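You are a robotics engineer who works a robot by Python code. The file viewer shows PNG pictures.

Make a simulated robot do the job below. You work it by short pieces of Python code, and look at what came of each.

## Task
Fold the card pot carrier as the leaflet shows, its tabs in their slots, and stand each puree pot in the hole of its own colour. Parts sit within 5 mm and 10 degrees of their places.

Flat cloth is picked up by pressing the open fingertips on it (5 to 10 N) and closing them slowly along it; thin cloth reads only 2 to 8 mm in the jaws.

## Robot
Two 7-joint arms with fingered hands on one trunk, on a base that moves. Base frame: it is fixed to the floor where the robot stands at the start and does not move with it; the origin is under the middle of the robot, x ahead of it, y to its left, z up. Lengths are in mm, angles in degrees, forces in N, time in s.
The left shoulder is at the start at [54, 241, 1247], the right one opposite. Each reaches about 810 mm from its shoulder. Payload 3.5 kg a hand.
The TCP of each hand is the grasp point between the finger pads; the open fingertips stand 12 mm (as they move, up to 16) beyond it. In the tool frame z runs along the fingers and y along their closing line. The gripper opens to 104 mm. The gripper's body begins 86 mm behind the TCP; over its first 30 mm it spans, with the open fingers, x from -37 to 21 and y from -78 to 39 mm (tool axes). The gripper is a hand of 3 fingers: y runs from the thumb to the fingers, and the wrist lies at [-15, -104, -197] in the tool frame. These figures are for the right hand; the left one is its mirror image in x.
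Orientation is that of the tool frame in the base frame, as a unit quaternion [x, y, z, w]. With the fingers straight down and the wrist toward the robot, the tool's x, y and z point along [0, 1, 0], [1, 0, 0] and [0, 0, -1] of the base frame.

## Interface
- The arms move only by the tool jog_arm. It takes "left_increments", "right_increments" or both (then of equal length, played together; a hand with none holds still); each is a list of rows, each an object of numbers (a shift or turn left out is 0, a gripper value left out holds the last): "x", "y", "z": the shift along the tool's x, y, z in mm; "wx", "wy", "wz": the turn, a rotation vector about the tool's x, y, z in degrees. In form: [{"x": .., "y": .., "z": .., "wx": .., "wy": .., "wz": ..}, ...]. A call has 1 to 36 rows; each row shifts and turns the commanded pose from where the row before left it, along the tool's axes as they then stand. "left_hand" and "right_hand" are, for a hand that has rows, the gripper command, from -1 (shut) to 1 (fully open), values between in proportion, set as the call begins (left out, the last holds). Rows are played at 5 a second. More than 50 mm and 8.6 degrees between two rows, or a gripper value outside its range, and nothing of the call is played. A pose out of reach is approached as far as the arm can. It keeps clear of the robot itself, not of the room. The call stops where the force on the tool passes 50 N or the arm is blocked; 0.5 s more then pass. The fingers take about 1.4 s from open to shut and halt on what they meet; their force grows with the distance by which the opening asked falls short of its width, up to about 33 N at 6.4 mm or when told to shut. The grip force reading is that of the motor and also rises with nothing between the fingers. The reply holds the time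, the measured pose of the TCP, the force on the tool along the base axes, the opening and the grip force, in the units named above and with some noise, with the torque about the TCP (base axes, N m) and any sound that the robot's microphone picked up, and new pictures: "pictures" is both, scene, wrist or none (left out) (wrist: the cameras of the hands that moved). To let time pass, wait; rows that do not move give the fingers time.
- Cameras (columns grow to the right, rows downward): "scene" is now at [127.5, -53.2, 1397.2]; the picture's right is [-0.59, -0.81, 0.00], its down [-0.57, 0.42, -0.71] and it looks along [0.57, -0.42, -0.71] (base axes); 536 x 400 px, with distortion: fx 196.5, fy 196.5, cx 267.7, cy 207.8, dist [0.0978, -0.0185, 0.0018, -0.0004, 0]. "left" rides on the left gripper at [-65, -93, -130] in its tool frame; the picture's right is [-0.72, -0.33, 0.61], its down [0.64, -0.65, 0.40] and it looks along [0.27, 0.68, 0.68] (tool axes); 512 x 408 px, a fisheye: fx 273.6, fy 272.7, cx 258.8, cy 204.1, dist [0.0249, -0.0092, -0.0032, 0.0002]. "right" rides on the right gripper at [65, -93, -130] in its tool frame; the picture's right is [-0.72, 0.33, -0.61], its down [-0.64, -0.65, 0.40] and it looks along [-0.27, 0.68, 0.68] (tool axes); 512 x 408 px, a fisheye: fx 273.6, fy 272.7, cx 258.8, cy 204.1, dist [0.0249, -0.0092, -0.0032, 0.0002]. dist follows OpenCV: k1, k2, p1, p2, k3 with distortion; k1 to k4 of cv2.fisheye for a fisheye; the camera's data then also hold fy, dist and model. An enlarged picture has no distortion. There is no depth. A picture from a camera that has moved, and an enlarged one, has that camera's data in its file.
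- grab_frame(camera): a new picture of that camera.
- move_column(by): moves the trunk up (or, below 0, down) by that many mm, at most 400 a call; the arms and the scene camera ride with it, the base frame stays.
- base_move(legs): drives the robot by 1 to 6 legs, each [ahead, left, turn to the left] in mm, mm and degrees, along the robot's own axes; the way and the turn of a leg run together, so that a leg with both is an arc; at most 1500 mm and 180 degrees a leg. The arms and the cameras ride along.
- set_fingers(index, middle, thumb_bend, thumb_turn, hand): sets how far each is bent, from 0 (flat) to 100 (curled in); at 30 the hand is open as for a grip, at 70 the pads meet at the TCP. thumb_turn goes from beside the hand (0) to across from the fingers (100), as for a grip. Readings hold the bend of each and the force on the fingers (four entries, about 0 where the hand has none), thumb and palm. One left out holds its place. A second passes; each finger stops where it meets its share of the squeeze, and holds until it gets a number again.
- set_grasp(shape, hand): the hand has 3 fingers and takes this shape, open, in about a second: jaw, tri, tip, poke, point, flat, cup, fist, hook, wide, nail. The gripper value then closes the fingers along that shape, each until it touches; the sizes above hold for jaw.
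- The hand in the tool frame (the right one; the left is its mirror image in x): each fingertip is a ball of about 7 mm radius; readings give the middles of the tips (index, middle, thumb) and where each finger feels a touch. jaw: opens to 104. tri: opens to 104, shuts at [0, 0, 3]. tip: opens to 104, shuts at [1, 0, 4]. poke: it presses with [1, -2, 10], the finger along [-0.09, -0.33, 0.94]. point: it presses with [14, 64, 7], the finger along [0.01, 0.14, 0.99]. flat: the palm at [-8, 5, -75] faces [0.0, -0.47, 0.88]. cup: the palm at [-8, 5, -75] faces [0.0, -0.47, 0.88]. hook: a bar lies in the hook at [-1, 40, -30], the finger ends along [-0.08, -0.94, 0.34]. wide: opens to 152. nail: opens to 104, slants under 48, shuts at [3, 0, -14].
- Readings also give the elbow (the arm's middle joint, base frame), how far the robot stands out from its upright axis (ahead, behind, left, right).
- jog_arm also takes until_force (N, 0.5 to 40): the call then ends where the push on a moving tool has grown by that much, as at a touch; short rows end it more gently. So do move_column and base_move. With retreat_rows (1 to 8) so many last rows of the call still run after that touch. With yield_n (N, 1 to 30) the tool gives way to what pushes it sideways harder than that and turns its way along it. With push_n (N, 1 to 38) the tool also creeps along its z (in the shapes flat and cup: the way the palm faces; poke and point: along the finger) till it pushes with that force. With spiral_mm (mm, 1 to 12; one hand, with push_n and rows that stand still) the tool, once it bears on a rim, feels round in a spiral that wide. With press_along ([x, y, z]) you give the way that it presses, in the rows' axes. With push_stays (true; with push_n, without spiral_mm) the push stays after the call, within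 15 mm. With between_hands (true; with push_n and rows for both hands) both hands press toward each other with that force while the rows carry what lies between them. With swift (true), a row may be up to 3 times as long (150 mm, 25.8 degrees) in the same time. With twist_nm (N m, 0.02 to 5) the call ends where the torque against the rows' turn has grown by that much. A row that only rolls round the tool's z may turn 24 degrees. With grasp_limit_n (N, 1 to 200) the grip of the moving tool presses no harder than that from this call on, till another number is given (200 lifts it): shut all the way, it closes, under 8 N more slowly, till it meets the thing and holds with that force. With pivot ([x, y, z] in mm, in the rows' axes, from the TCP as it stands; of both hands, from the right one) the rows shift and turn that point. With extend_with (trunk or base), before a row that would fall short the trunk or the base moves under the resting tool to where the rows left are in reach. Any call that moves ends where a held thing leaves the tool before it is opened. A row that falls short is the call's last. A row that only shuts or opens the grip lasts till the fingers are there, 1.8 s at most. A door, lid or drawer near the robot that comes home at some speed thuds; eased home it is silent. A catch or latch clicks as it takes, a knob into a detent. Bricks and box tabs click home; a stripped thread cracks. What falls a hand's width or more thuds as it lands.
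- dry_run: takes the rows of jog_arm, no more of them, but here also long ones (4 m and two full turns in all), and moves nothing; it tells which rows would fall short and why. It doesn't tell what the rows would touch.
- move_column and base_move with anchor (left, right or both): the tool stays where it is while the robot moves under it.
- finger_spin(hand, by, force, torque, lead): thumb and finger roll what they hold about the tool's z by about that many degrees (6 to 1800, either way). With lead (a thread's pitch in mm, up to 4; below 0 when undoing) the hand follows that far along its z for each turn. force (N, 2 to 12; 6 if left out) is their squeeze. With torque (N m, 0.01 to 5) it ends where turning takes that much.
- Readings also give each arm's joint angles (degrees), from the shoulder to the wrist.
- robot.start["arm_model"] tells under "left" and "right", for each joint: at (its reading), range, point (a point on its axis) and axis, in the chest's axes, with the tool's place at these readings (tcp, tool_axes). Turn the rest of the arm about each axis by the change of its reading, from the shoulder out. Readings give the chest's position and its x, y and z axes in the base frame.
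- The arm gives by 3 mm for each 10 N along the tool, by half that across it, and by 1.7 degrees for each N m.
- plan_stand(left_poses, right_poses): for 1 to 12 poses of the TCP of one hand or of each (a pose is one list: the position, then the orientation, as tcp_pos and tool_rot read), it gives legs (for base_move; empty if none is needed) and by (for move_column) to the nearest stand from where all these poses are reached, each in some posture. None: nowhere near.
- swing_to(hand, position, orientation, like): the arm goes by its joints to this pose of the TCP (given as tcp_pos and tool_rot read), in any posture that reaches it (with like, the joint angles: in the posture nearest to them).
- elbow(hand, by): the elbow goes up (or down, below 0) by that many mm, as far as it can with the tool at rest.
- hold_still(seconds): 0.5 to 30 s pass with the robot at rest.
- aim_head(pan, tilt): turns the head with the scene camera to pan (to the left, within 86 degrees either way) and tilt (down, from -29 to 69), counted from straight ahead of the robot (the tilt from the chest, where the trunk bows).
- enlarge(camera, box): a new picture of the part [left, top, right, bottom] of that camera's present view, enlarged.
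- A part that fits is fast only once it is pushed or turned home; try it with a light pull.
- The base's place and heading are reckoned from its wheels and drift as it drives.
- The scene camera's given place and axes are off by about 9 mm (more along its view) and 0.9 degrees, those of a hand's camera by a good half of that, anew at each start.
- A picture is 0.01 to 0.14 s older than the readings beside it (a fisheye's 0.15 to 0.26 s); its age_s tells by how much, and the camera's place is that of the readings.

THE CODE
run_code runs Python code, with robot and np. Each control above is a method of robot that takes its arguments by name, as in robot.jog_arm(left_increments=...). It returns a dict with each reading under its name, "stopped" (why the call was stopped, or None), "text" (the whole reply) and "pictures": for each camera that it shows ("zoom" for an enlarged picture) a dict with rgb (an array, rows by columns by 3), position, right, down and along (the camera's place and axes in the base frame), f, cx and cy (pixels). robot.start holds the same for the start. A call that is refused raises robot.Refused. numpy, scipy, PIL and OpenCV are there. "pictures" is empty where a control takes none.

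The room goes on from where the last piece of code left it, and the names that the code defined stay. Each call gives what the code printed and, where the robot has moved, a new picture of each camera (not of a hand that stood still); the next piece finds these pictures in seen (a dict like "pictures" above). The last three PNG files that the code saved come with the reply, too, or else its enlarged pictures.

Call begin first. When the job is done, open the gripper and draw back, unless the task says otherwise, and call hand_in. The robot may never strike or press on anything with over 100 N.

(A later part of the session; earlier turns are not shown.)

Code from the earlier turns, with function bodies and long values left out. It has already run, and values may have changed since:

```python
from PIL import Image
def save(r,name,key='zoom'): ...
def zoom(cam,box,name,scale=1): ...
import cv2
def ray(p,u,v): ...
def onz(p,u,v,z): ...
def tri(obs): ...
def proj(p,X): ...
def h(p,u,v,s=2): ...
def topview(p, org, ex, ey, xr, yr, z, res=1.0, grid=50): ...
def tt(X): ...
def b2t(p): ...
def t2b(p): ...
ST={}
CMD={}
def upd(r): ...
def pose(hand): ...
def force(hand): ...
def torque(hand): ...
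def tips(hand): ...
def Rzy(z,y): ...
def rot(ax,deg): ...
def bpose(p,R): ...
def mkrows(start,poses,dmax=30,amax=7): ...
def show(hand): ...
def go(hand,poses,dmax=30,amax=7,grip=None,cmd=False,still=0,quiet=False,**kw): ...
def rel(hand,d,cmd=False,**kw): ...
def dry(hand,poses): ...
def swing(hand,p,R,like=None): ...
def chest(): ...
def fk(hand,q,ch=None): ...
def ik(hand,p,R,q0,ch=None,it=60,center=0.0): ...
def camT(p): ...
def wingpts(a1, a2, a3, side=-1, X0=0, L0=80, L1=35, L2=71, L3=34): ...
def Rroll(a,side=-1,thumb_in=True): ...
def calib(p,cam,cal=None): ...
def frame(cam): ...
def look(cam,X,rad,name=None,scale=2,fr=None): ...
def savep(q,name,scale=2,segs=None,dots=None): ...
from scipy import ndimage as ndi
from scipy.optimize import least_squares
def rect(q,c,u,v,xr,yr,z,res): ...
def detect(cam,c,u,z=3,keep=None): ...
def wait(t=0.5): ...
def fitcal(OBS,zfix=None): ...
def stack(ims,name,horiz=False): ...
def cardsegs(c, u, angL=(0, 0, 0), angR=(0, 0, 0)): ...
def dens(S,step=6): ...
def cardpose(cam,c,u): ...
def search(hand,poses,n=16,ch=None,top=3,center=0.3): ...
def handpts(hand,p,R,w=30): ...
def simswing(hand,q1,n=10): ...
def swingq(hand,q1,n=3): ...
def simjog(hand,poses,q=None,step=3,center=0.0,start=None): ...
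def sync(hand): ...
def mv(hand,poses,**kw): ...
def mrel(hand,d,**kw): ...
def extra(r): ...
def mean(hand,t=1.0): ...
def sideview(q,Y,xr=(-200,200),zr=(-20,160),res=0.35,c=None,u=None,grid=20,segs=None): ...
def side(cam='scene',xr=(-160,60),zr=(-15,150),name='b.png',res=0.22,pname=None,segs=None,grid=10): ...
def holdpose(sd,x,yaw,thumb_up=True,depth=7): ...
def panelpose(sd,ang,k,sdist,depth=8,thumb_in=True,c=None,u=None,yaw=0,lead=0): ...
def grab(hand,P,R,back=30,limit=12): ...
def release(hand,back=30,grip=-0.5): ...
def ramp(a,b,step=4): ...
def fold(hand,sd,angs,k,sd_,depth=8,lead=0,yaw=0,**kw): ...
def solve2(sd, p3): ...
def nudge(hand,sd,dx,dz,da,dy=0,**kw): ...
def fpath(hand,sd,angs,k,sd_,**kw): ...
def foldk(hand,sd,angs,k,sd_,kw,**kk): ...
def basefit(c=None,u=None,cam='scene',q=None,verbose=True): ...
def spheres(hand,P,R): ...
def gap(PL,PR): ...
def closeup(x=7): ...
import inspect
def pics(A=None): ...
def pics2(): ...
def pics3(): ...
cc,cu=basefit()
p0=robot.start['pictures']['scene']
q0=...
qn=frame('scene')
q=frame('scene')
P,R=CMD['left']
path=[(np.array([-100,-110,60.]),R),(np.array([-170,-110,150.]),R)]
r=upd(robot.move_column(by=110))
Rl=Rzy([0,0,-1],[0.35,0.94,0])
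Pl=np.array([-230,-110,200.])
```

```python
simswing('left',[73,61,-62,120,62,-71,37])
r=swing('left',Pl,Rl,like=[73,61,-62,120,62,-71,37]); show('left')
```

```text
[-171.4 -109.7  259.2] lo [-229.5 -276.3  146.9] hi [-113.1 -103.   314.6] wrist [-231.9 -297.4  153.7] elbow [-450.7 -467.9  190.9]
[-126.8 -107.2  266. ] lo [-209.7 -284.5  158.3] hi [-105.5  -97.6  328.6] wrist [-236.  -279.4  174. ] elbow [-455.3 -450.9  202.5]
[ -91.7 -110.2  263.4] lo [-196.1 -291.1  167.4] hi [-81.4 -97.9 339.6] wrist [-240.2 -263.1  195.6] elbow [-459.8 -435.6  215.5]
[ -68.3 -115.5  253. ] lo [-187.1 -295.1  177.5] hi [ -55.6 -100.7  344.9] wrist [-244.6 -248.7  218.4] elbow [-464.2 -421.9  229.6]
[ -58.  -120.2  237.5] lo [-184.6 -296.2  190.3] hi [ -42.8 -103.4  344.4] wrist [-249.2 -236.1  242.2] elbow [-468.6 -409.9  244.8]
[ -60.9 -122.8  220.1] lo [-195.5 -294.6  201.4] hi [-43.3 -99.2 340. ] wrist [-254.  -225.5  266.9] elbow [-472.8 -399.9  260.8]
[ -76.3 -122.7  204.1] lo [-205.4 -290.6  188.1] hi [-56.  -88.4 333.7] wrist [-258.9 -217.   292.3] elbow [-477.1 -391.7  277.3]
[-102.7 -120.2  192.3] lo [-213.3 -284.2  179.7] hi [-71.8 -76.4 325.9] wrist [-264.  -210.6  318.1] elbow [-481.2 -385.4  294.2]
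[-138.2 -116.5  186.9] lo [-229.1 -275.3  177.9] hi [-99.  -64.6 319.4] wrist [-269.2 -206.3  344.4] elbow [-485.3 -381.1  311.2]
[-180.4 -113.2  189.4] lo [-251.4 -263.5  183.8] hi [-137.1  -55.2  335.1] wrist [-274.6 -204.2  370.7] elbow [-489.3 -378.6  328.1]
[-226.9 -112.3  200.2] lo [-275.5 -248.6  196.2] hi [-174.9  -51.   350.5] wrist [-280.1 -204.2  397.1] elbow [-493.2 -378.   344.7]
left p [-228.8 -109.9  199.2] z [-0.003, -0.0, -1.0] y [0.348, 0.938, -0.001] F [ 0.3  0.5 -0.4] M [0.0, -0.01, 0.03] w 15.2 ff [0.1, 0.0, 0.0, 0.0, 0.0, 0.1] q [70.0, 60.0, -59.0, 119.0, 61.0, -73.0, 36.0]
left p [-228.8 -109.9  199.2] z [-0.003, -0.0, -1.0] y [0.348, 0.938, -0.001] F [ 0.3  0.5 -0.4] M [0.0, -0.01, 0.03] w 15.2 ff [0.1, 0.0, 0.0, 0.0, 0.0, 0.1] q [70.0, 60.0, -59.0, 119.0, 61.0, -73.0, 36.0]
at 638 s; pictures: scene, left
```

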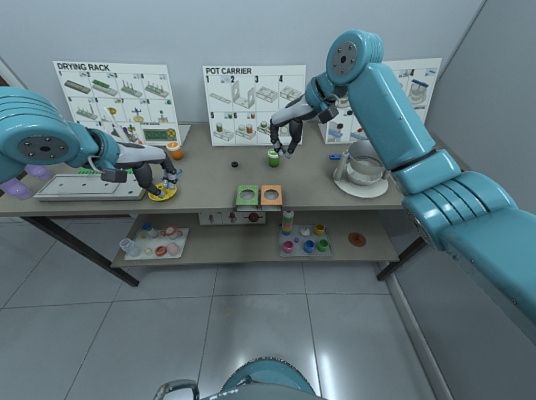

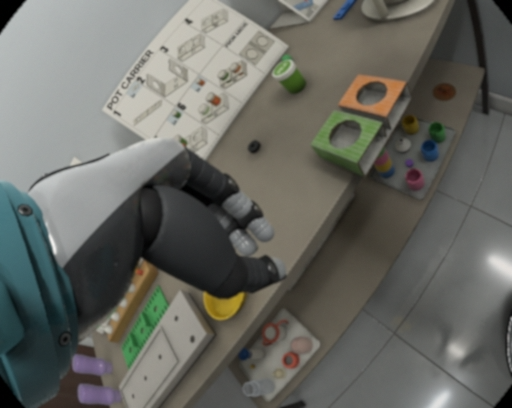

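```python
r=upd(robot.base_move(legs=[[225,60,0]])); extra(r); print(r['robot x, y, heading'])
sync('left'); sync('right'); show('left'); show('right')
P,R=CMD['right']
Rp=Rzy([0,0,-1],[-0.991,-0.13,0])
path=[(np.array([100,60,200.]),R)]
r=dry('right',path)
if 'every row' in r['text']: r=mv('right',path,dmax=25,grip=0.35)
r=upd(robot.aim_head(pan=0,tilt=58))
qn=frame('scene'); topview(qn,(0,0),(1,0),(0,1),(-450,300),(-60,400),6.0,res=0.75,grid=50).save('a.png')
q=look('scene',cc+[0,0,20],100); savep(q,'b.png',2,segs=cardsegs(cc,cu,(90,90,90),(90,90,90)))
```

```text
[63.8, -181.0, -24.9]
left p [-284.   107.8  199. ] z [0.0, 0.0, -1.0] y [0.352, 0.936, 0.0] F [ 0.1 -0.6  0.2] M [0.01, 0.04, 0.0] w 15.2 ff [0.1, 0.0, 0.1, 0.0, 0.1, 0.0] q [70.0, 60.0, -59.0, 119.0, 61.0, -73.0, 36.0]
right p [  6.5 198.4 235. ] z [-0.001, -0.008, -1.0] y [-0.85, 0.527, -0.004] F [ 0.   0.  -0.6] M [0.0, 0.0, -0.03] w 2.0 ff [0.0, 0.0, 0.0, 0.1, 0.0, 0.0] q [72.0, 10.0, -35.0, 72.0, 58.0, -89.0, -20.0]
every row is in reach
right fingertips at the last pose, as now bent (base frame): [[418.0, -499.0, 1011.0], [428.0, -513.0, 1011.0], [407.0, -514.0, 1012.0]]
right p [ 99.5  56.6 201.4] z [-0.0, -0.004, -1.0] y [-0.849, 0.529, -0.002] F [0.5 0.1 0.3] M [-0.02, 0.0, 0.03] w 74.2 ff [0.0, 0.0, 0.1, 0.1, 0.0, 0.0] q [48.0, 32.0, -25.0, 117.0, 67.0, -96.0, -8.0]
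at 644 s; pictures: scene, right, left, a.png, b.png
```

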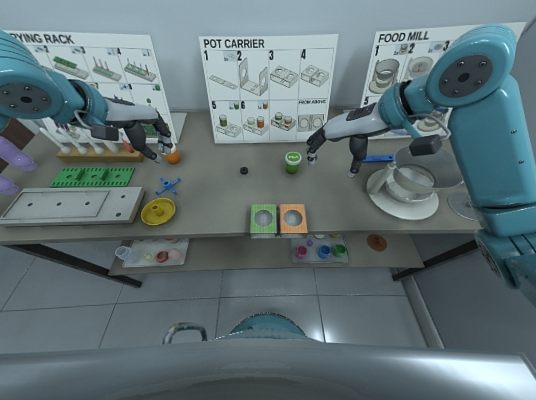

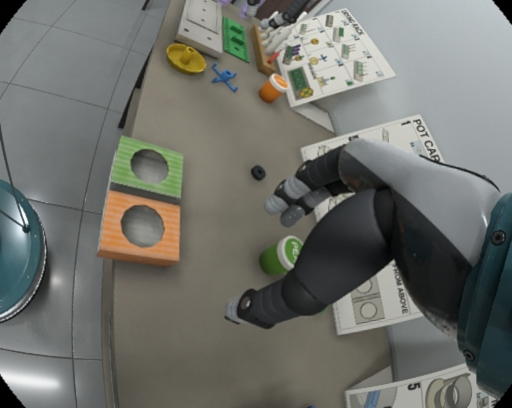

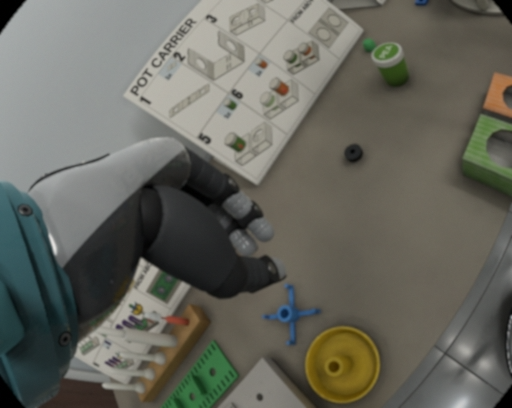

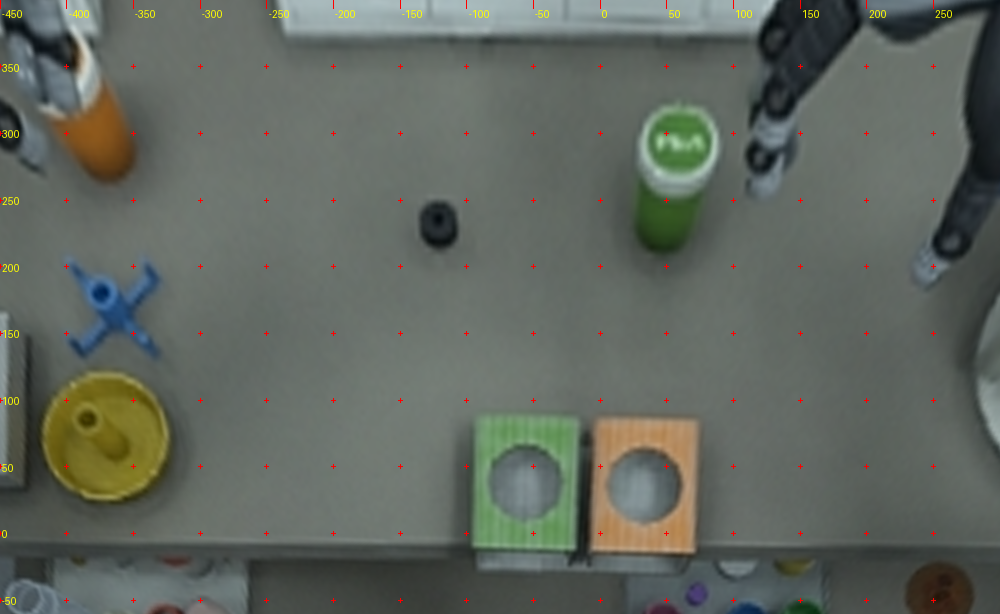

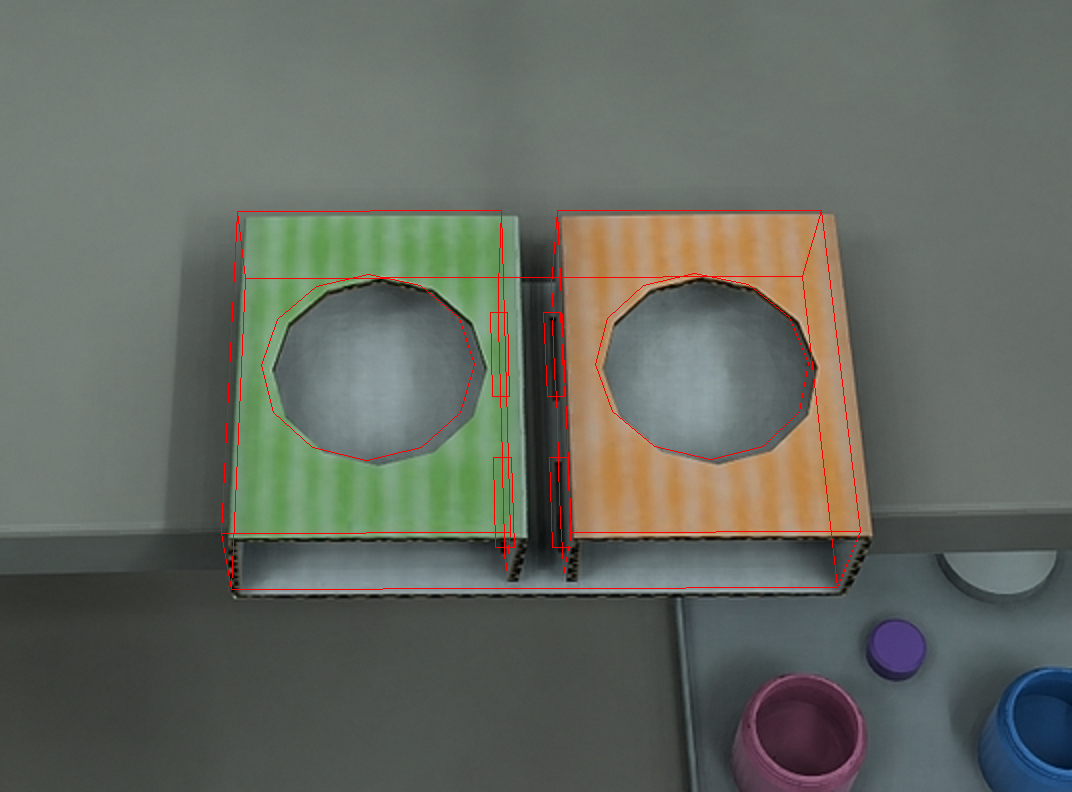

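```python
cc=cc+[2,-1.5,0]
Rp=Rzy([0,0,-1],[-0.988,-0.155,0])
x0=cc[0]+3
path=[(np.array([40,-50,130.]),Rzy([0,0,-1],[-0.98,0.2,0])),(np.array([x0,-60,90.]),Rp),(np.array([x0,-60,38.]),Rp)]
push=[(np.array([x0,48,38.]),Rp)]
r=dry('right',path+push); simjog('right',path+push)
print([gap(pose('left'),x) for x in path+push])
if 'every row' in r['text']:
    r=mv('right',path[:2],dmax=20,amax=6,quiet=True); r=mv('right',path[2:],dmax=8,until_force=3)
print(tips('right'))
q=look('scene',cc+[0,-20,20],110); savep(q,'a.png',2)
q=look('right',cc+[0,-30,20],100); savep(q,'b.png',2)
```

```text
every row is in reach
right fingertips at the last pose, as now bent (base frame): [[457.0, -362.0, 848.0], [473.0, -367.0, 848.0], [441.0, -446.0, 848.0]]
0 [ 90.1  38.4 189. ] [ 45.  32. -25. 120.  67. -95.  -9.] 0.0 [ 338.8 -157.9  213.4]
3 [ 60.  -14.7 153.6] [ 38.  32. -29. 127.  67. -93. -13.] 0.0 [ 336.5 -183.4  190.3]
6 [ 23.1 -53.3 116.7] [ 35.  30. -36. 128.  66. -90. -22.] 0.0 [ 320.9 -193.5  172.9]
9 [-10.7 -60.   72.7] [ 35.  25. -44. 118.  66. -88. -37.] 0.0 [ 295.  -187.   163.1]
12 [-10.7 -38.4  38. ] [ 35.  24. -45. 110.  65. -84. -44.] 0.0 [ 289.6 -188.6  159.6]
15 [-10.7  26.4  38. ] [ 43.  19. -44.  94.  68. -84. -52.] 0.0 [ 266.5 -151.8  176.7]
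16 [-10.7  48.   38. ] [ 45.  17. -44.  88.  69. -84. -55.] 0.0 [ 257.5 -139.4  184.2]
[(251, 'cam', 'palm'), (227, 'cam', 'palm'), (259, 'cam', 'palm'), (228, 'i3', 'palm')]
right p [ -9.8 -62.1  38. ] z [-0.001, 0.002, -1.0] y [-0.988, -0.155, 0.0] F [-0.9  0.8 -0.7] M [-0.01, 0.04, 0.0] w 74.2 ff [0.0, 0.1, 0.0, 0.0, 0.1, 0.1] q [32.0, 26.0, -46.0, 115.0, 64.0, -83.0, -41.0]
[[-50.5 -75.2  33.8]
 [-52.7 -57.7  34.4]
 [ 33.5 -55.3  34.2]]
at 650 s; pictures: scene, right, a.png, b.png
```

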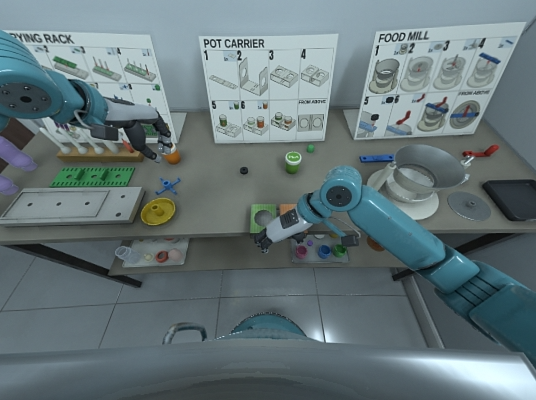

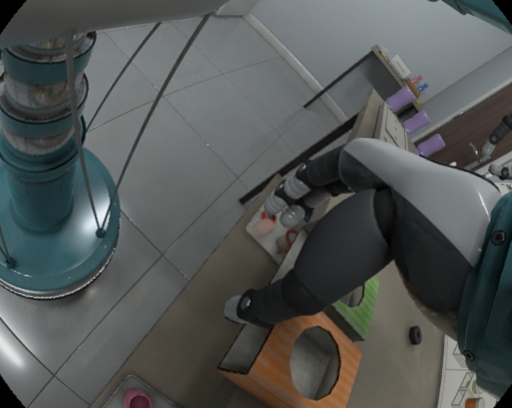

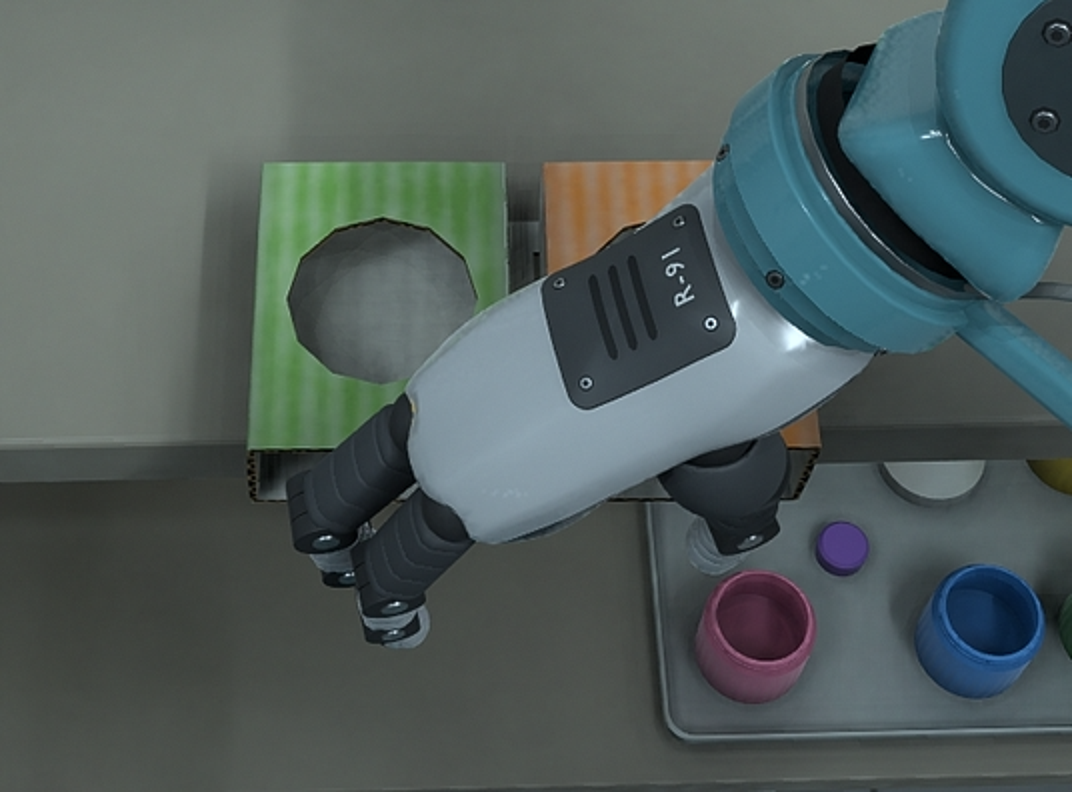

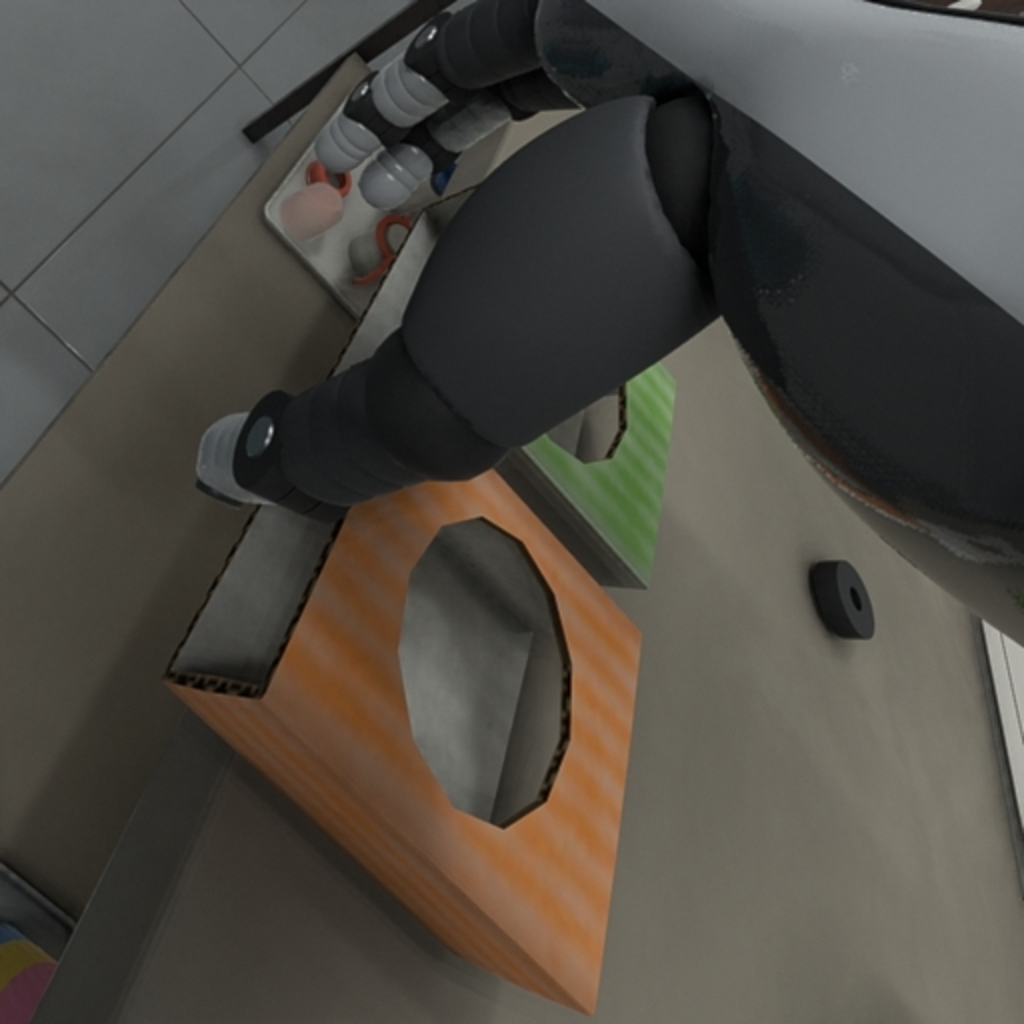

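```python
r=mv('right',[(np.array([x0,46,38.]),Rp)],dmax=4.5,until_force=3); mean('right')
q=look('right',cc+[0,80,20],100); savep(q,'b.png',2)
P,R=CMD['right']
r=mv('right',[(P+[0,-15,0],R),(P+[0,-18,70],R)],dmax=8,quiet=True)
r=mv('right',[(np.array([110,70,170.]),Rzy([0,0,-1],[-0.7,0.7,0]))],dmax=20,amax=6)
q=look('scene',[-10,150,30],140); savep(q,'a.png',2)
topview(q,(0,0),(1,0),(0,1),(-130,120),(30,300),41.5,res=0.3,grid=20).save('c.png')
```

```text
right p [-10.6  44.4  39.8] z [-0.001, 0.002, -1.0] y [-0.988, -0.155, 0.0] F [-0.1  0.6  0.2] M [0.03, 0.0, -0.04] w 69.2 ff [0.0, 0.0, 0.1, 0.0, 0.1, 0.0] q [46.0, 18.0, -45.0, 89.0, 70.0, -84.0, -54.0]
right mean F [-0.04, -0.15, -0.02] M [0.01, -0.02, -0.01] touch None
right p [111.8  68.6 172.1] z [-0.008, 0.001, -1.0] y [-0.704, 0.71, 0.007] F [-0.4  0.2 -0.3] M [0.03, 0.0, 0.0] w 69.2 ff [0.1, 0.0, 0.1, 0.0, 0.0, 0.0] q [42.0, 34.0, -25.0, 119.0, 56.0, -91.0, 1.0]
at 661 s; pictures: scene, right, b.png, a.png, c.png
```

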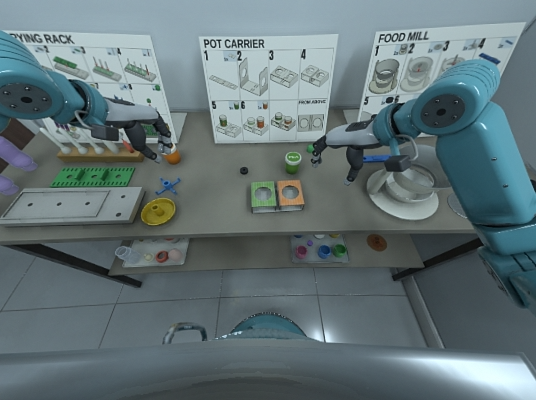

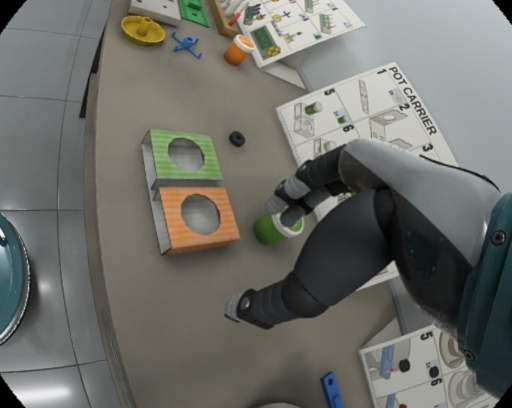

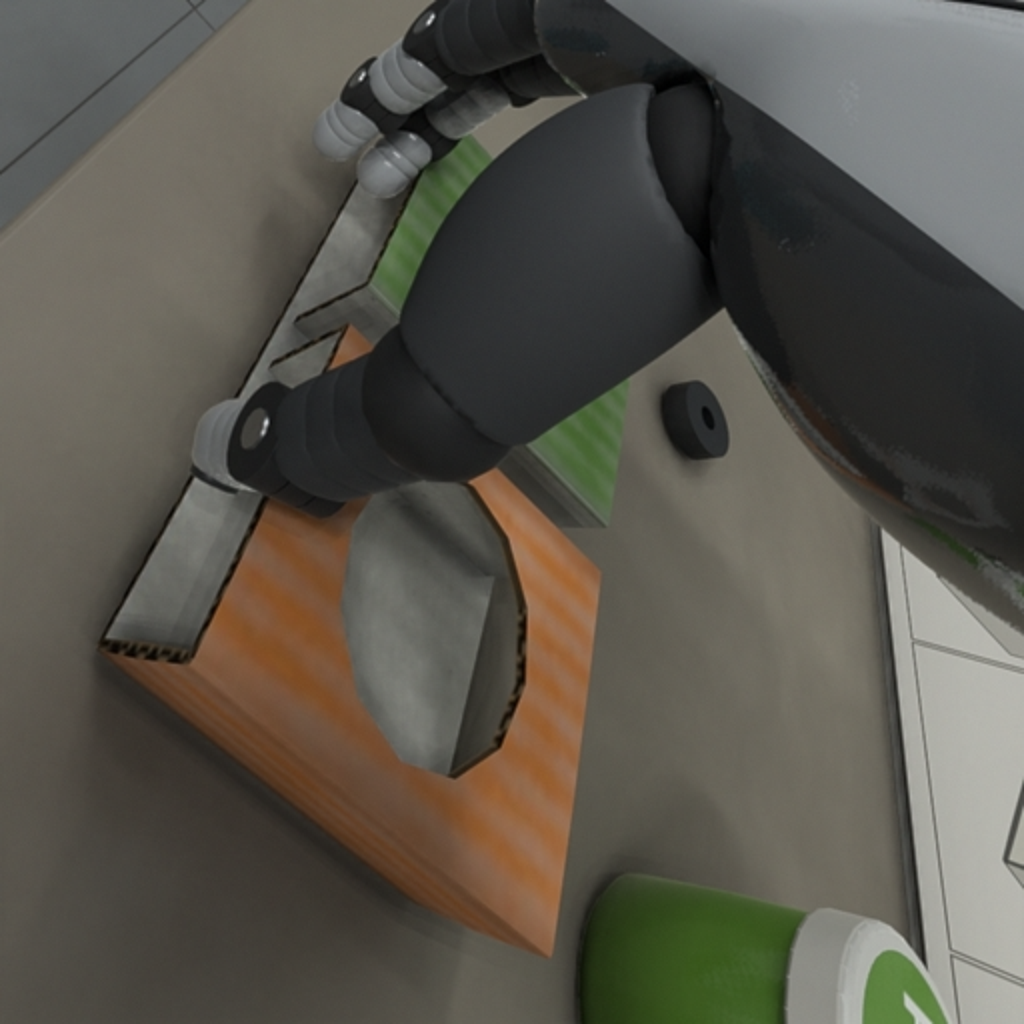

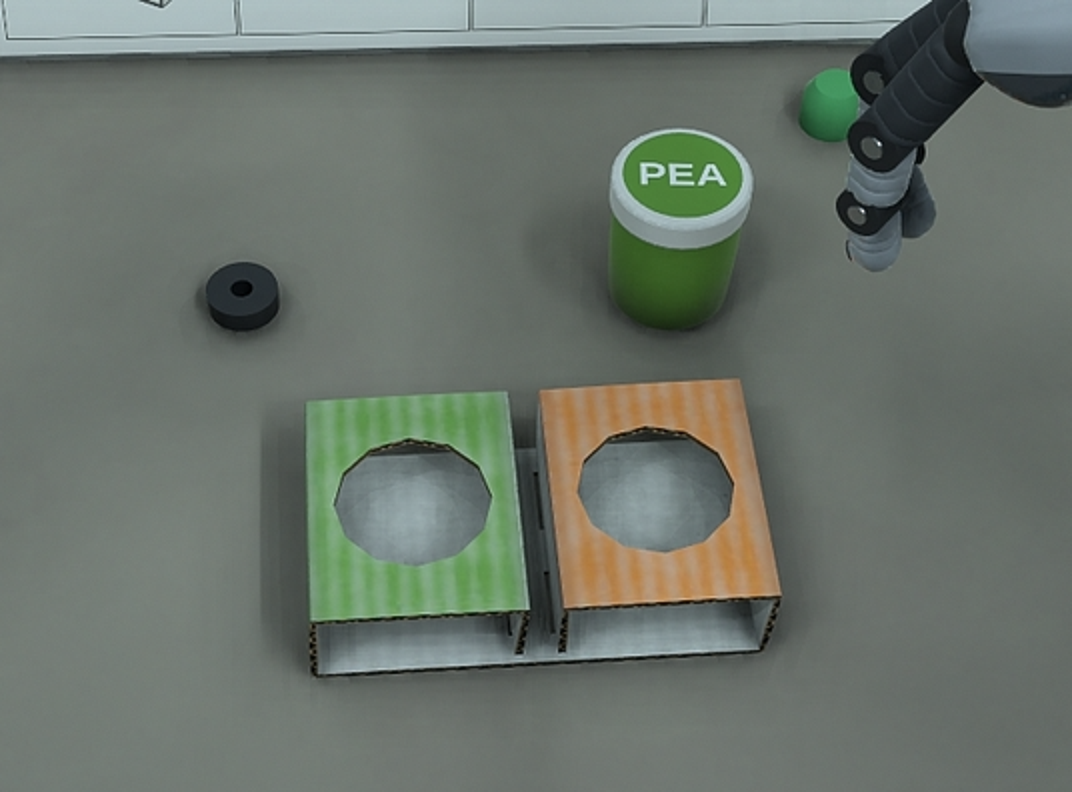

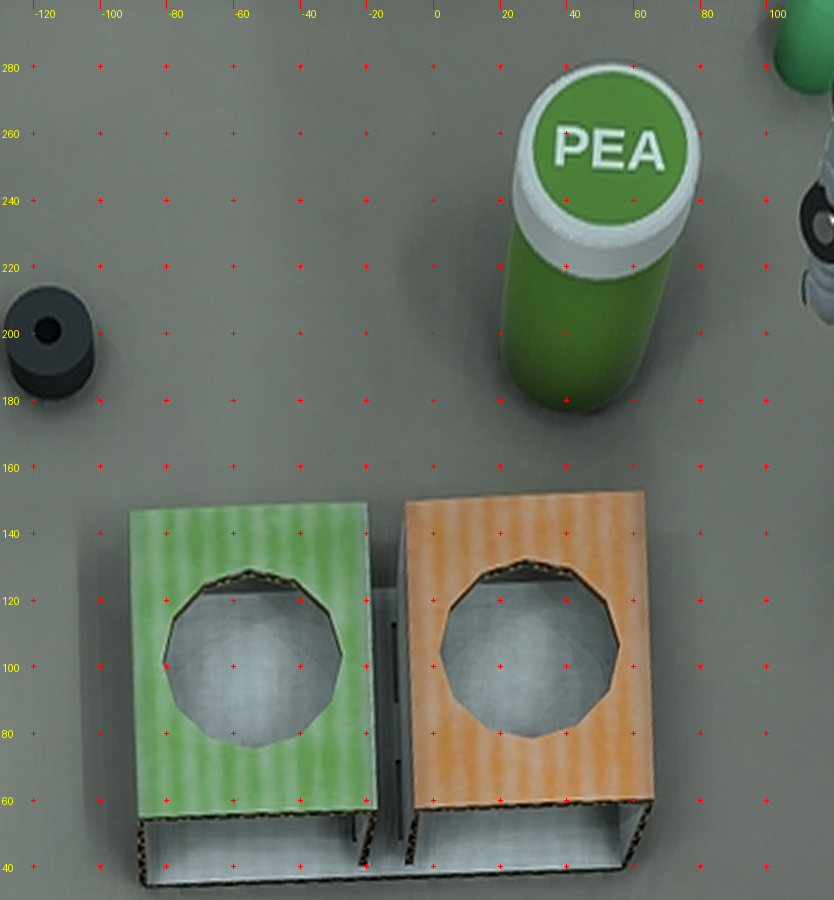

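```python
def labelpts(q,X,col,rad=45):
    # outline (pixels) of the coloured label on the lid near X
    im=q['rgb'].astype(float); R_,G_,B_=im[...,0],im[...,1],im[...,2]
    m=(G_>1.25*B_)&(G_>1.15*R_)&(G_>45) if col=='g' else (R_>1.25*G_)&(R_>1.7*B_)&(R_>70)
    m=ndi.binary_opening(m,iterations=1); m=ndi.binary_fill_holes(ndi.binary_closing(m,iterations=1)); lab,n=ndi.label(m)
    uv=proj(q,X)[0]; best=None
    for i in range(1,n+1):
        yy,xx=np.nonzero(lab==i)
        if len(xx)<400: continue
        d=np.hypot(xx.mean()-uv[0],yy.mean()-uv[1])
        if best is None or d<best[0]: best=(d,i)
    c=cv2.findContours((lab==best[1]).astype(np.uint8),cv2.RETR_EXTERNAL,cv2.CHAIN_APPROX_NONE)[0][0]
    hull=cv2.convexHull(c); mm=np.zeros(lab.shape,np.uint8); cv2.fillConvexPoly(mm,hull,1)
    return cv2.findContours(mm,cv2.RETR_EXTERNAL,cv2.CHAIN_APPROX_NONE)[0][0][::6,0].astype(float)
def circ(q,pts,z):
    W=np.array([onz(q,u,v,z)[:2] for u,v in pts])
    s=least_squares(lambda x:np.linalg.norm(W-x[:2],axis=1)-x[2],[*W.mean(0),22],loss='soft_l1',f_scale=0.3)
    return s.x,np.std(s.fun)
def potfit(X,col,cams=('scene','left','right'),z=None):
    obs=[];ims=[]
    for cam in cams:
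        q=look(cam,np.array(X)-[0,0,15],60); pts=labelpts(q,X,col); x,e=circ(q,pts,X[2]); print(cam,np.round(x,1),round(e,2))
        obs.append((q,*proj(q,[x[0],x[1],X[2]])[0])); im=q['rgb'].copy()
        for u,v in pts: im[int(v),int(u)]=(255,0,0)
        ims.append(cv2.resize(im,(int(im.shape[1]*500/im.shape[0]),500)))
    Image.fromarray(np.hstack(ims)).save('a.png')
    if len(obs)>1: print(tri(obs))
    return obs
r=mv('right',[(np.array([100,160,175.]),Rzy([0,0,-1],[-0.5,0.87,0]))],dmax=20,amax=6,grip=0.7); sync('right')
obs=potfit([48,231,70],'g')
```

```text
right p [ 99.3 159.8 174.3] z [0.0, 0.0, -1.0] y [-0.499, 0.867, 0.0] F [-0.7  0.1 -0.4] M [0.0, -0.01, 0.02] w 88.1 ff [0.1, 0.0, 0.0, 0.0, 0.0, 0.0] q [53.0, 24.0, -30.0, 100.0, 43.0, -89.0, 7.0]
scene [ 46.8 225.5  21.7] 0.14
left [ 44.5 225.5  21.5] 0.13
right [ 48.2 226.3  21.5] 0.08
(array([ 47.6, 228.2,  67.4]), [0.2, 0.3, 0.2])
at 663 s; pictures: scene, right, a.png
```

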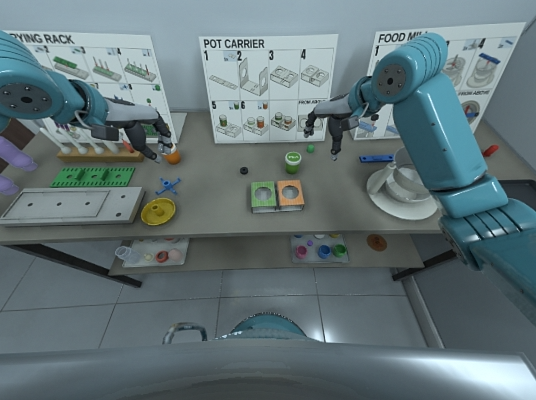

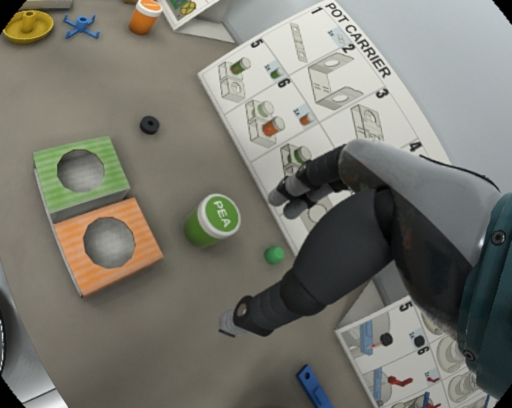

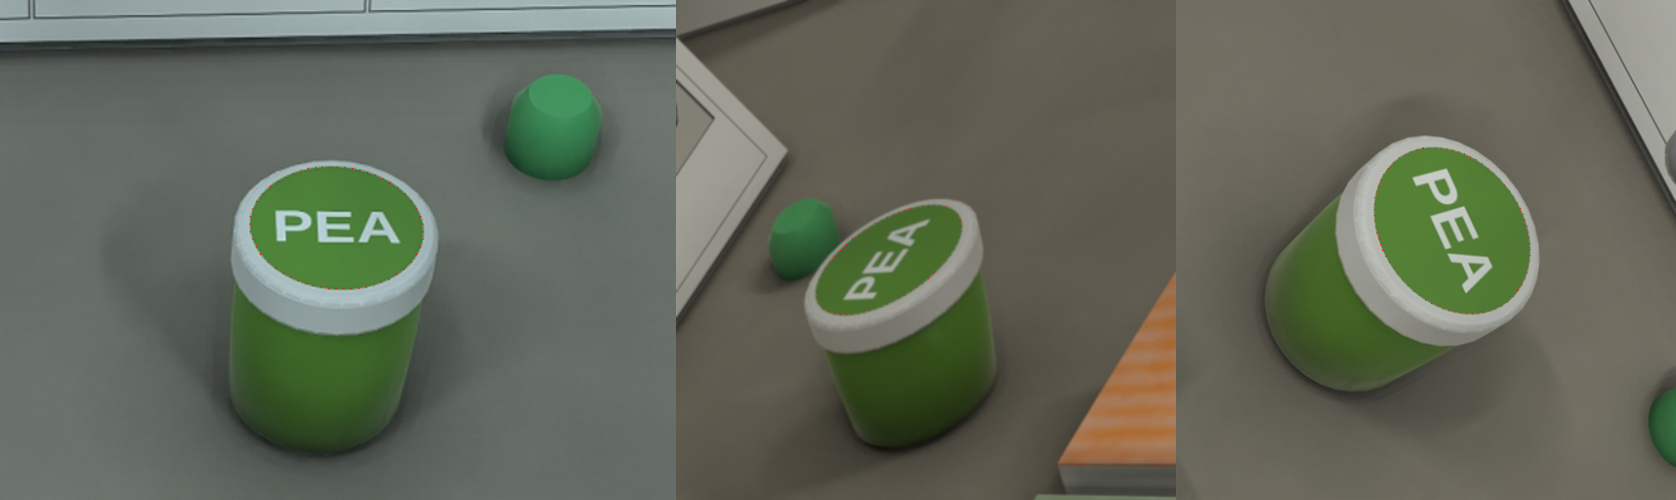

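```python
Rg=Rzy([0,0,-1],[-0.5,0.87,0]); Xg=np.array([47.8,228.2,67.4])
Pg=Xg+2*Rg[:,0]+[0,0,-3.2]
r=dry('right',[(Pg+[0,0,45],Rg),(Pg,Rg)])
if 'every row' in r['text']:
    r=mv('right',[(Pg+[0,0,60],Rg),(Pg+[0,0,30],Rg)],dmax=15); wait(); show('right')
    q=look('right',Xg,70); savep(q,'b.png',2,dots=[Xg]+list(tips('right')))
    q=look('left',Xg,70); savep(q,'c.png',2,dots=[Xg]+list(tips('right')))
    q=look('scene',Xg,80); savep(q,'a.png',2,dots=[Xg]+list(tips('right')))
```

```text
every row is in reach
right fingertips at the last pose, as now bent (base frame): [[641.0, -515.0, 877.0], [643.0, -532.0, 877.0], [539.0, -533.0, 878.0]]
right p [ 48.  228.4  96.9] z [0.001, 0.004, -1.0] y [-0.499, 0.867, 0.003] F [0.1 0.1 0.5] M [0.04, -0.0, -0.01] w 88.1 ff [0.1, 0.0, 0.1, 0.0, 0.0, 0.1] q [56.0, 12.0, -36.0, 74.0, 36.0, -72.0, 0.0]
right p [ 47.8 228.5  97. ] z [0.001, 0.002, -1.0] y [-0.501, 0.865, 0.001] F [ 0.4  0.6 -0.4] M [0.02, 0.01, 0.01] w 88.1 ff [0.0, 0.0, 0.0, 0.0, 0.0, 0.1] q [56.0, 12.0, -36.0, 74.0, 36.0, -72.0, 0.0]
at 666 s; pictures: scene, right, b.png, c.png, a.png
```

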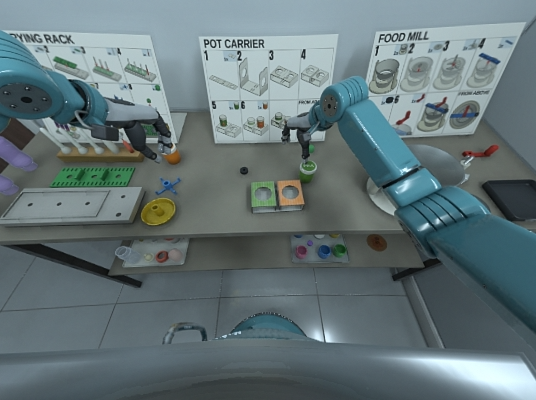

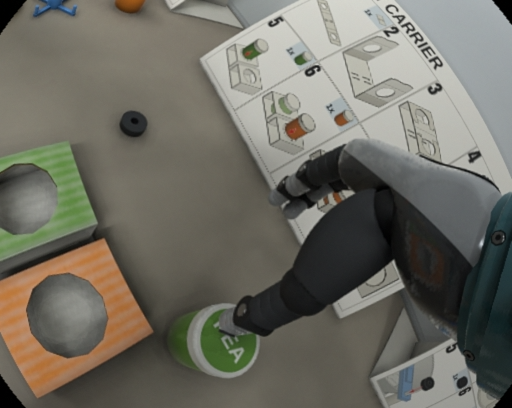

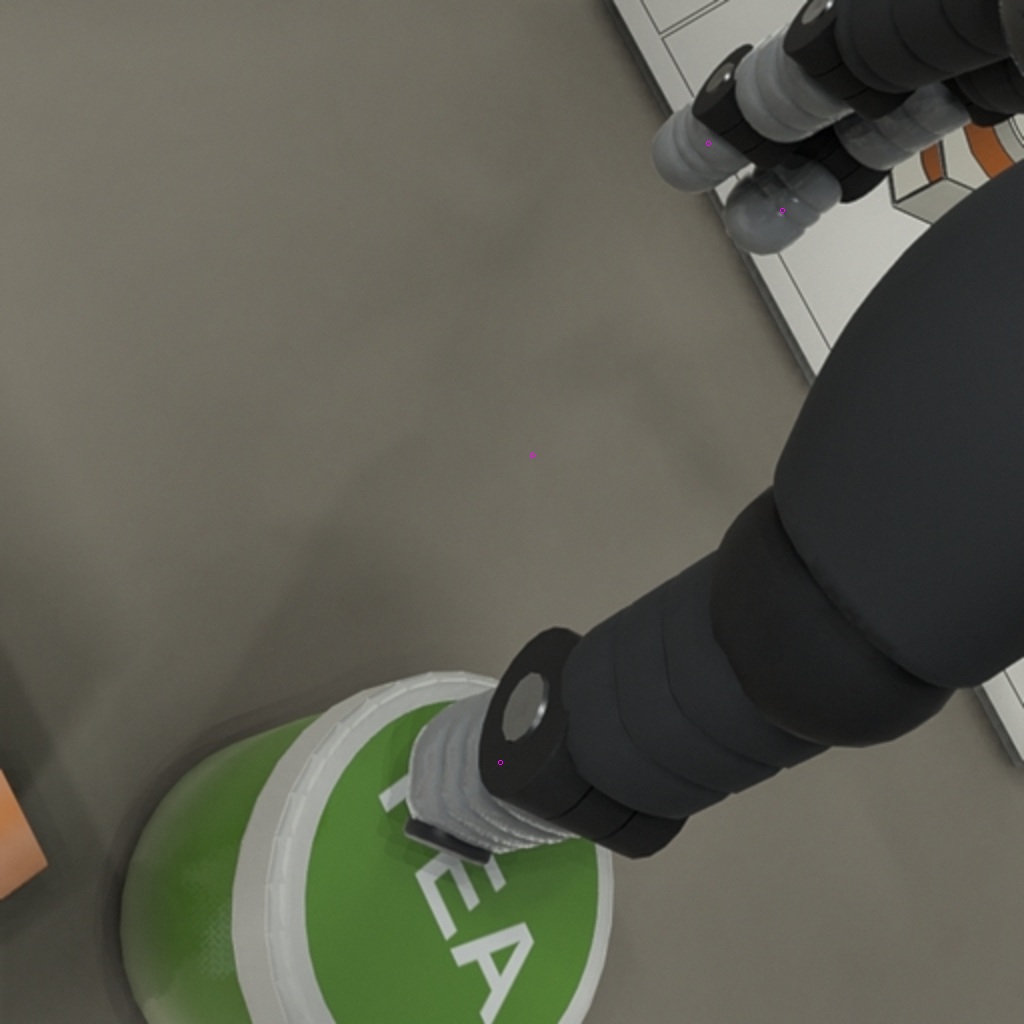

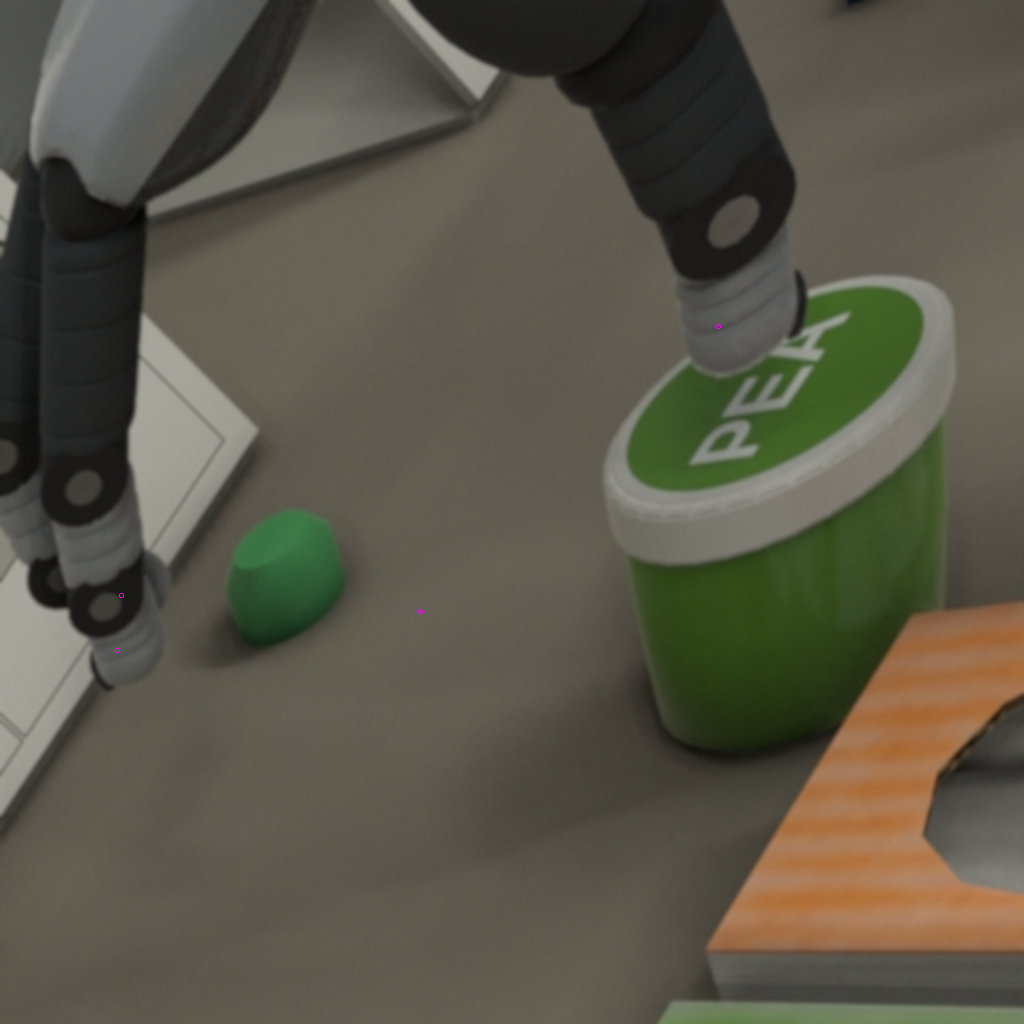

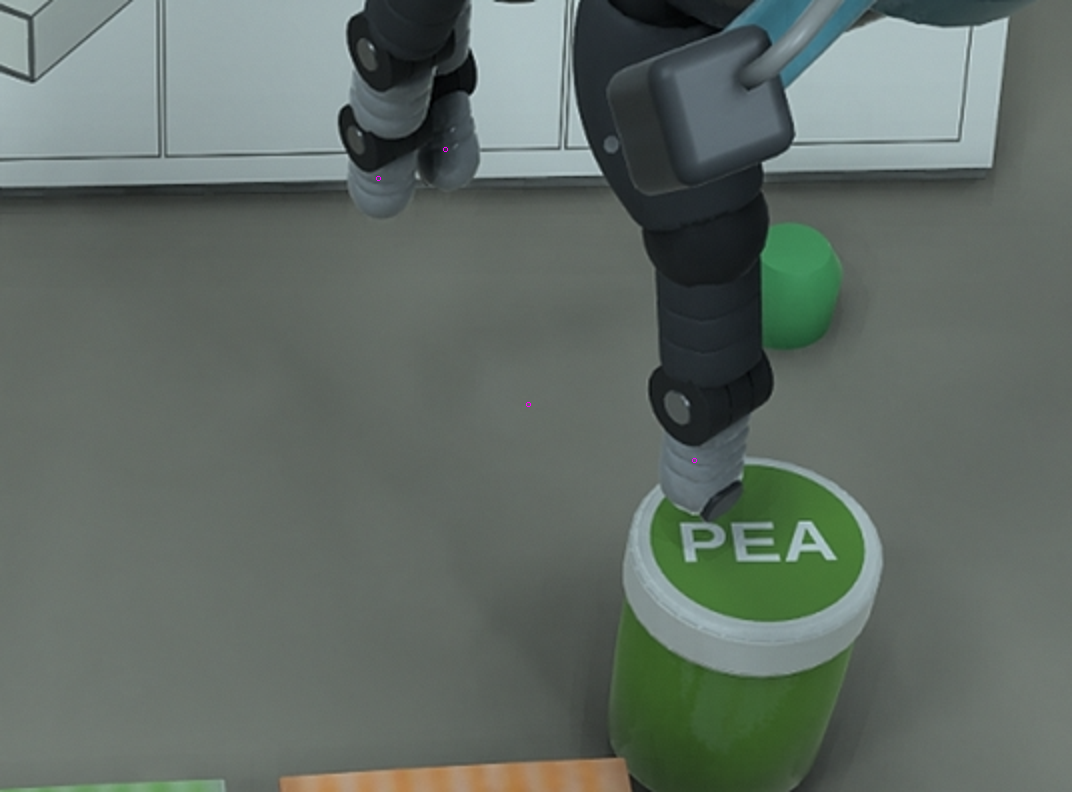

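```python
print(r['text'][-600:])
r=mv('right',[(Pg+[0,0,70],Rg),(np.array([125,135,175.]),Rg)],dmax=15); wait(1.0); sync('right')
obs=potfit([85,190,67.4],'g')
qn=frame('scene'); topview(qn,(0,0),(1,0),(0,1),(-450,300),(-60,400),6.0,res=0.75,grid=50).save('b.png')
q=look('scene',[10,150,30],140); topview(q,(0,0),(1,0),(0,1),(-130,150),(30,300),41.5,res=0.3,grid=20).save('c.png')
```

```text
36.0, 37.0, 98.0]
right_finger forces: [0.1, 0.0, 0.1, 0.0, 0.0, 0.1]
right_fingertips: [[6.0, 50.9, 3.9], [-11.6, 51.1, 4.1], [0.5, -51.6, 2.7]]
right_joint angles: [56.0, 12.2, -36.3, 73.6, 36.1, -72.0, 0.3]
right_elbow: [215.8, -571.3, 1042.4]
right joints allow a turn about the tool's z of: [100.0, -50.0]
trunk travel left (down, up): [-313.0, 441.0]
robot x, y, heading: [64.3, -181.1, -25.0]
stands out: [698.0, 240.0, 562.0, 361.0]
chest position: [101.8, -199.2, 1218.5]
chest axes: [[0.9004, -0.4189, -0.1171], [0.4218, 0.9067, 0.0], [0.1062, -0.0494, 0.9931]]
head pan, tilt: [0.1, 57.9]
right p [124.9 136.7 176.1] z [-0.001, -0.002, -1.0] y [-0.499, 0.867, -0.001] F [-0.5  0.4 -1. ] M [-0.02, -0.01, 0.0] w 88.1 ff [0.0, 0.0, 0.0, 0.1, 0.0, 0.0] q [49.0, 28.0, -27.0, 107.0, 46.0, -91.0, 8.0]
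scene [ 91.  187.5  21.9] 0.14
left [ 91.3 187.3  21.7] 0.14
right [ 91.  188.5  21.7] 0.07
(array([ 91. , 187.5,  67.8]), [0.2, 0.4, 0.6])
at 670 s; pictures: scene, right, a.png, b.png, c.png
```

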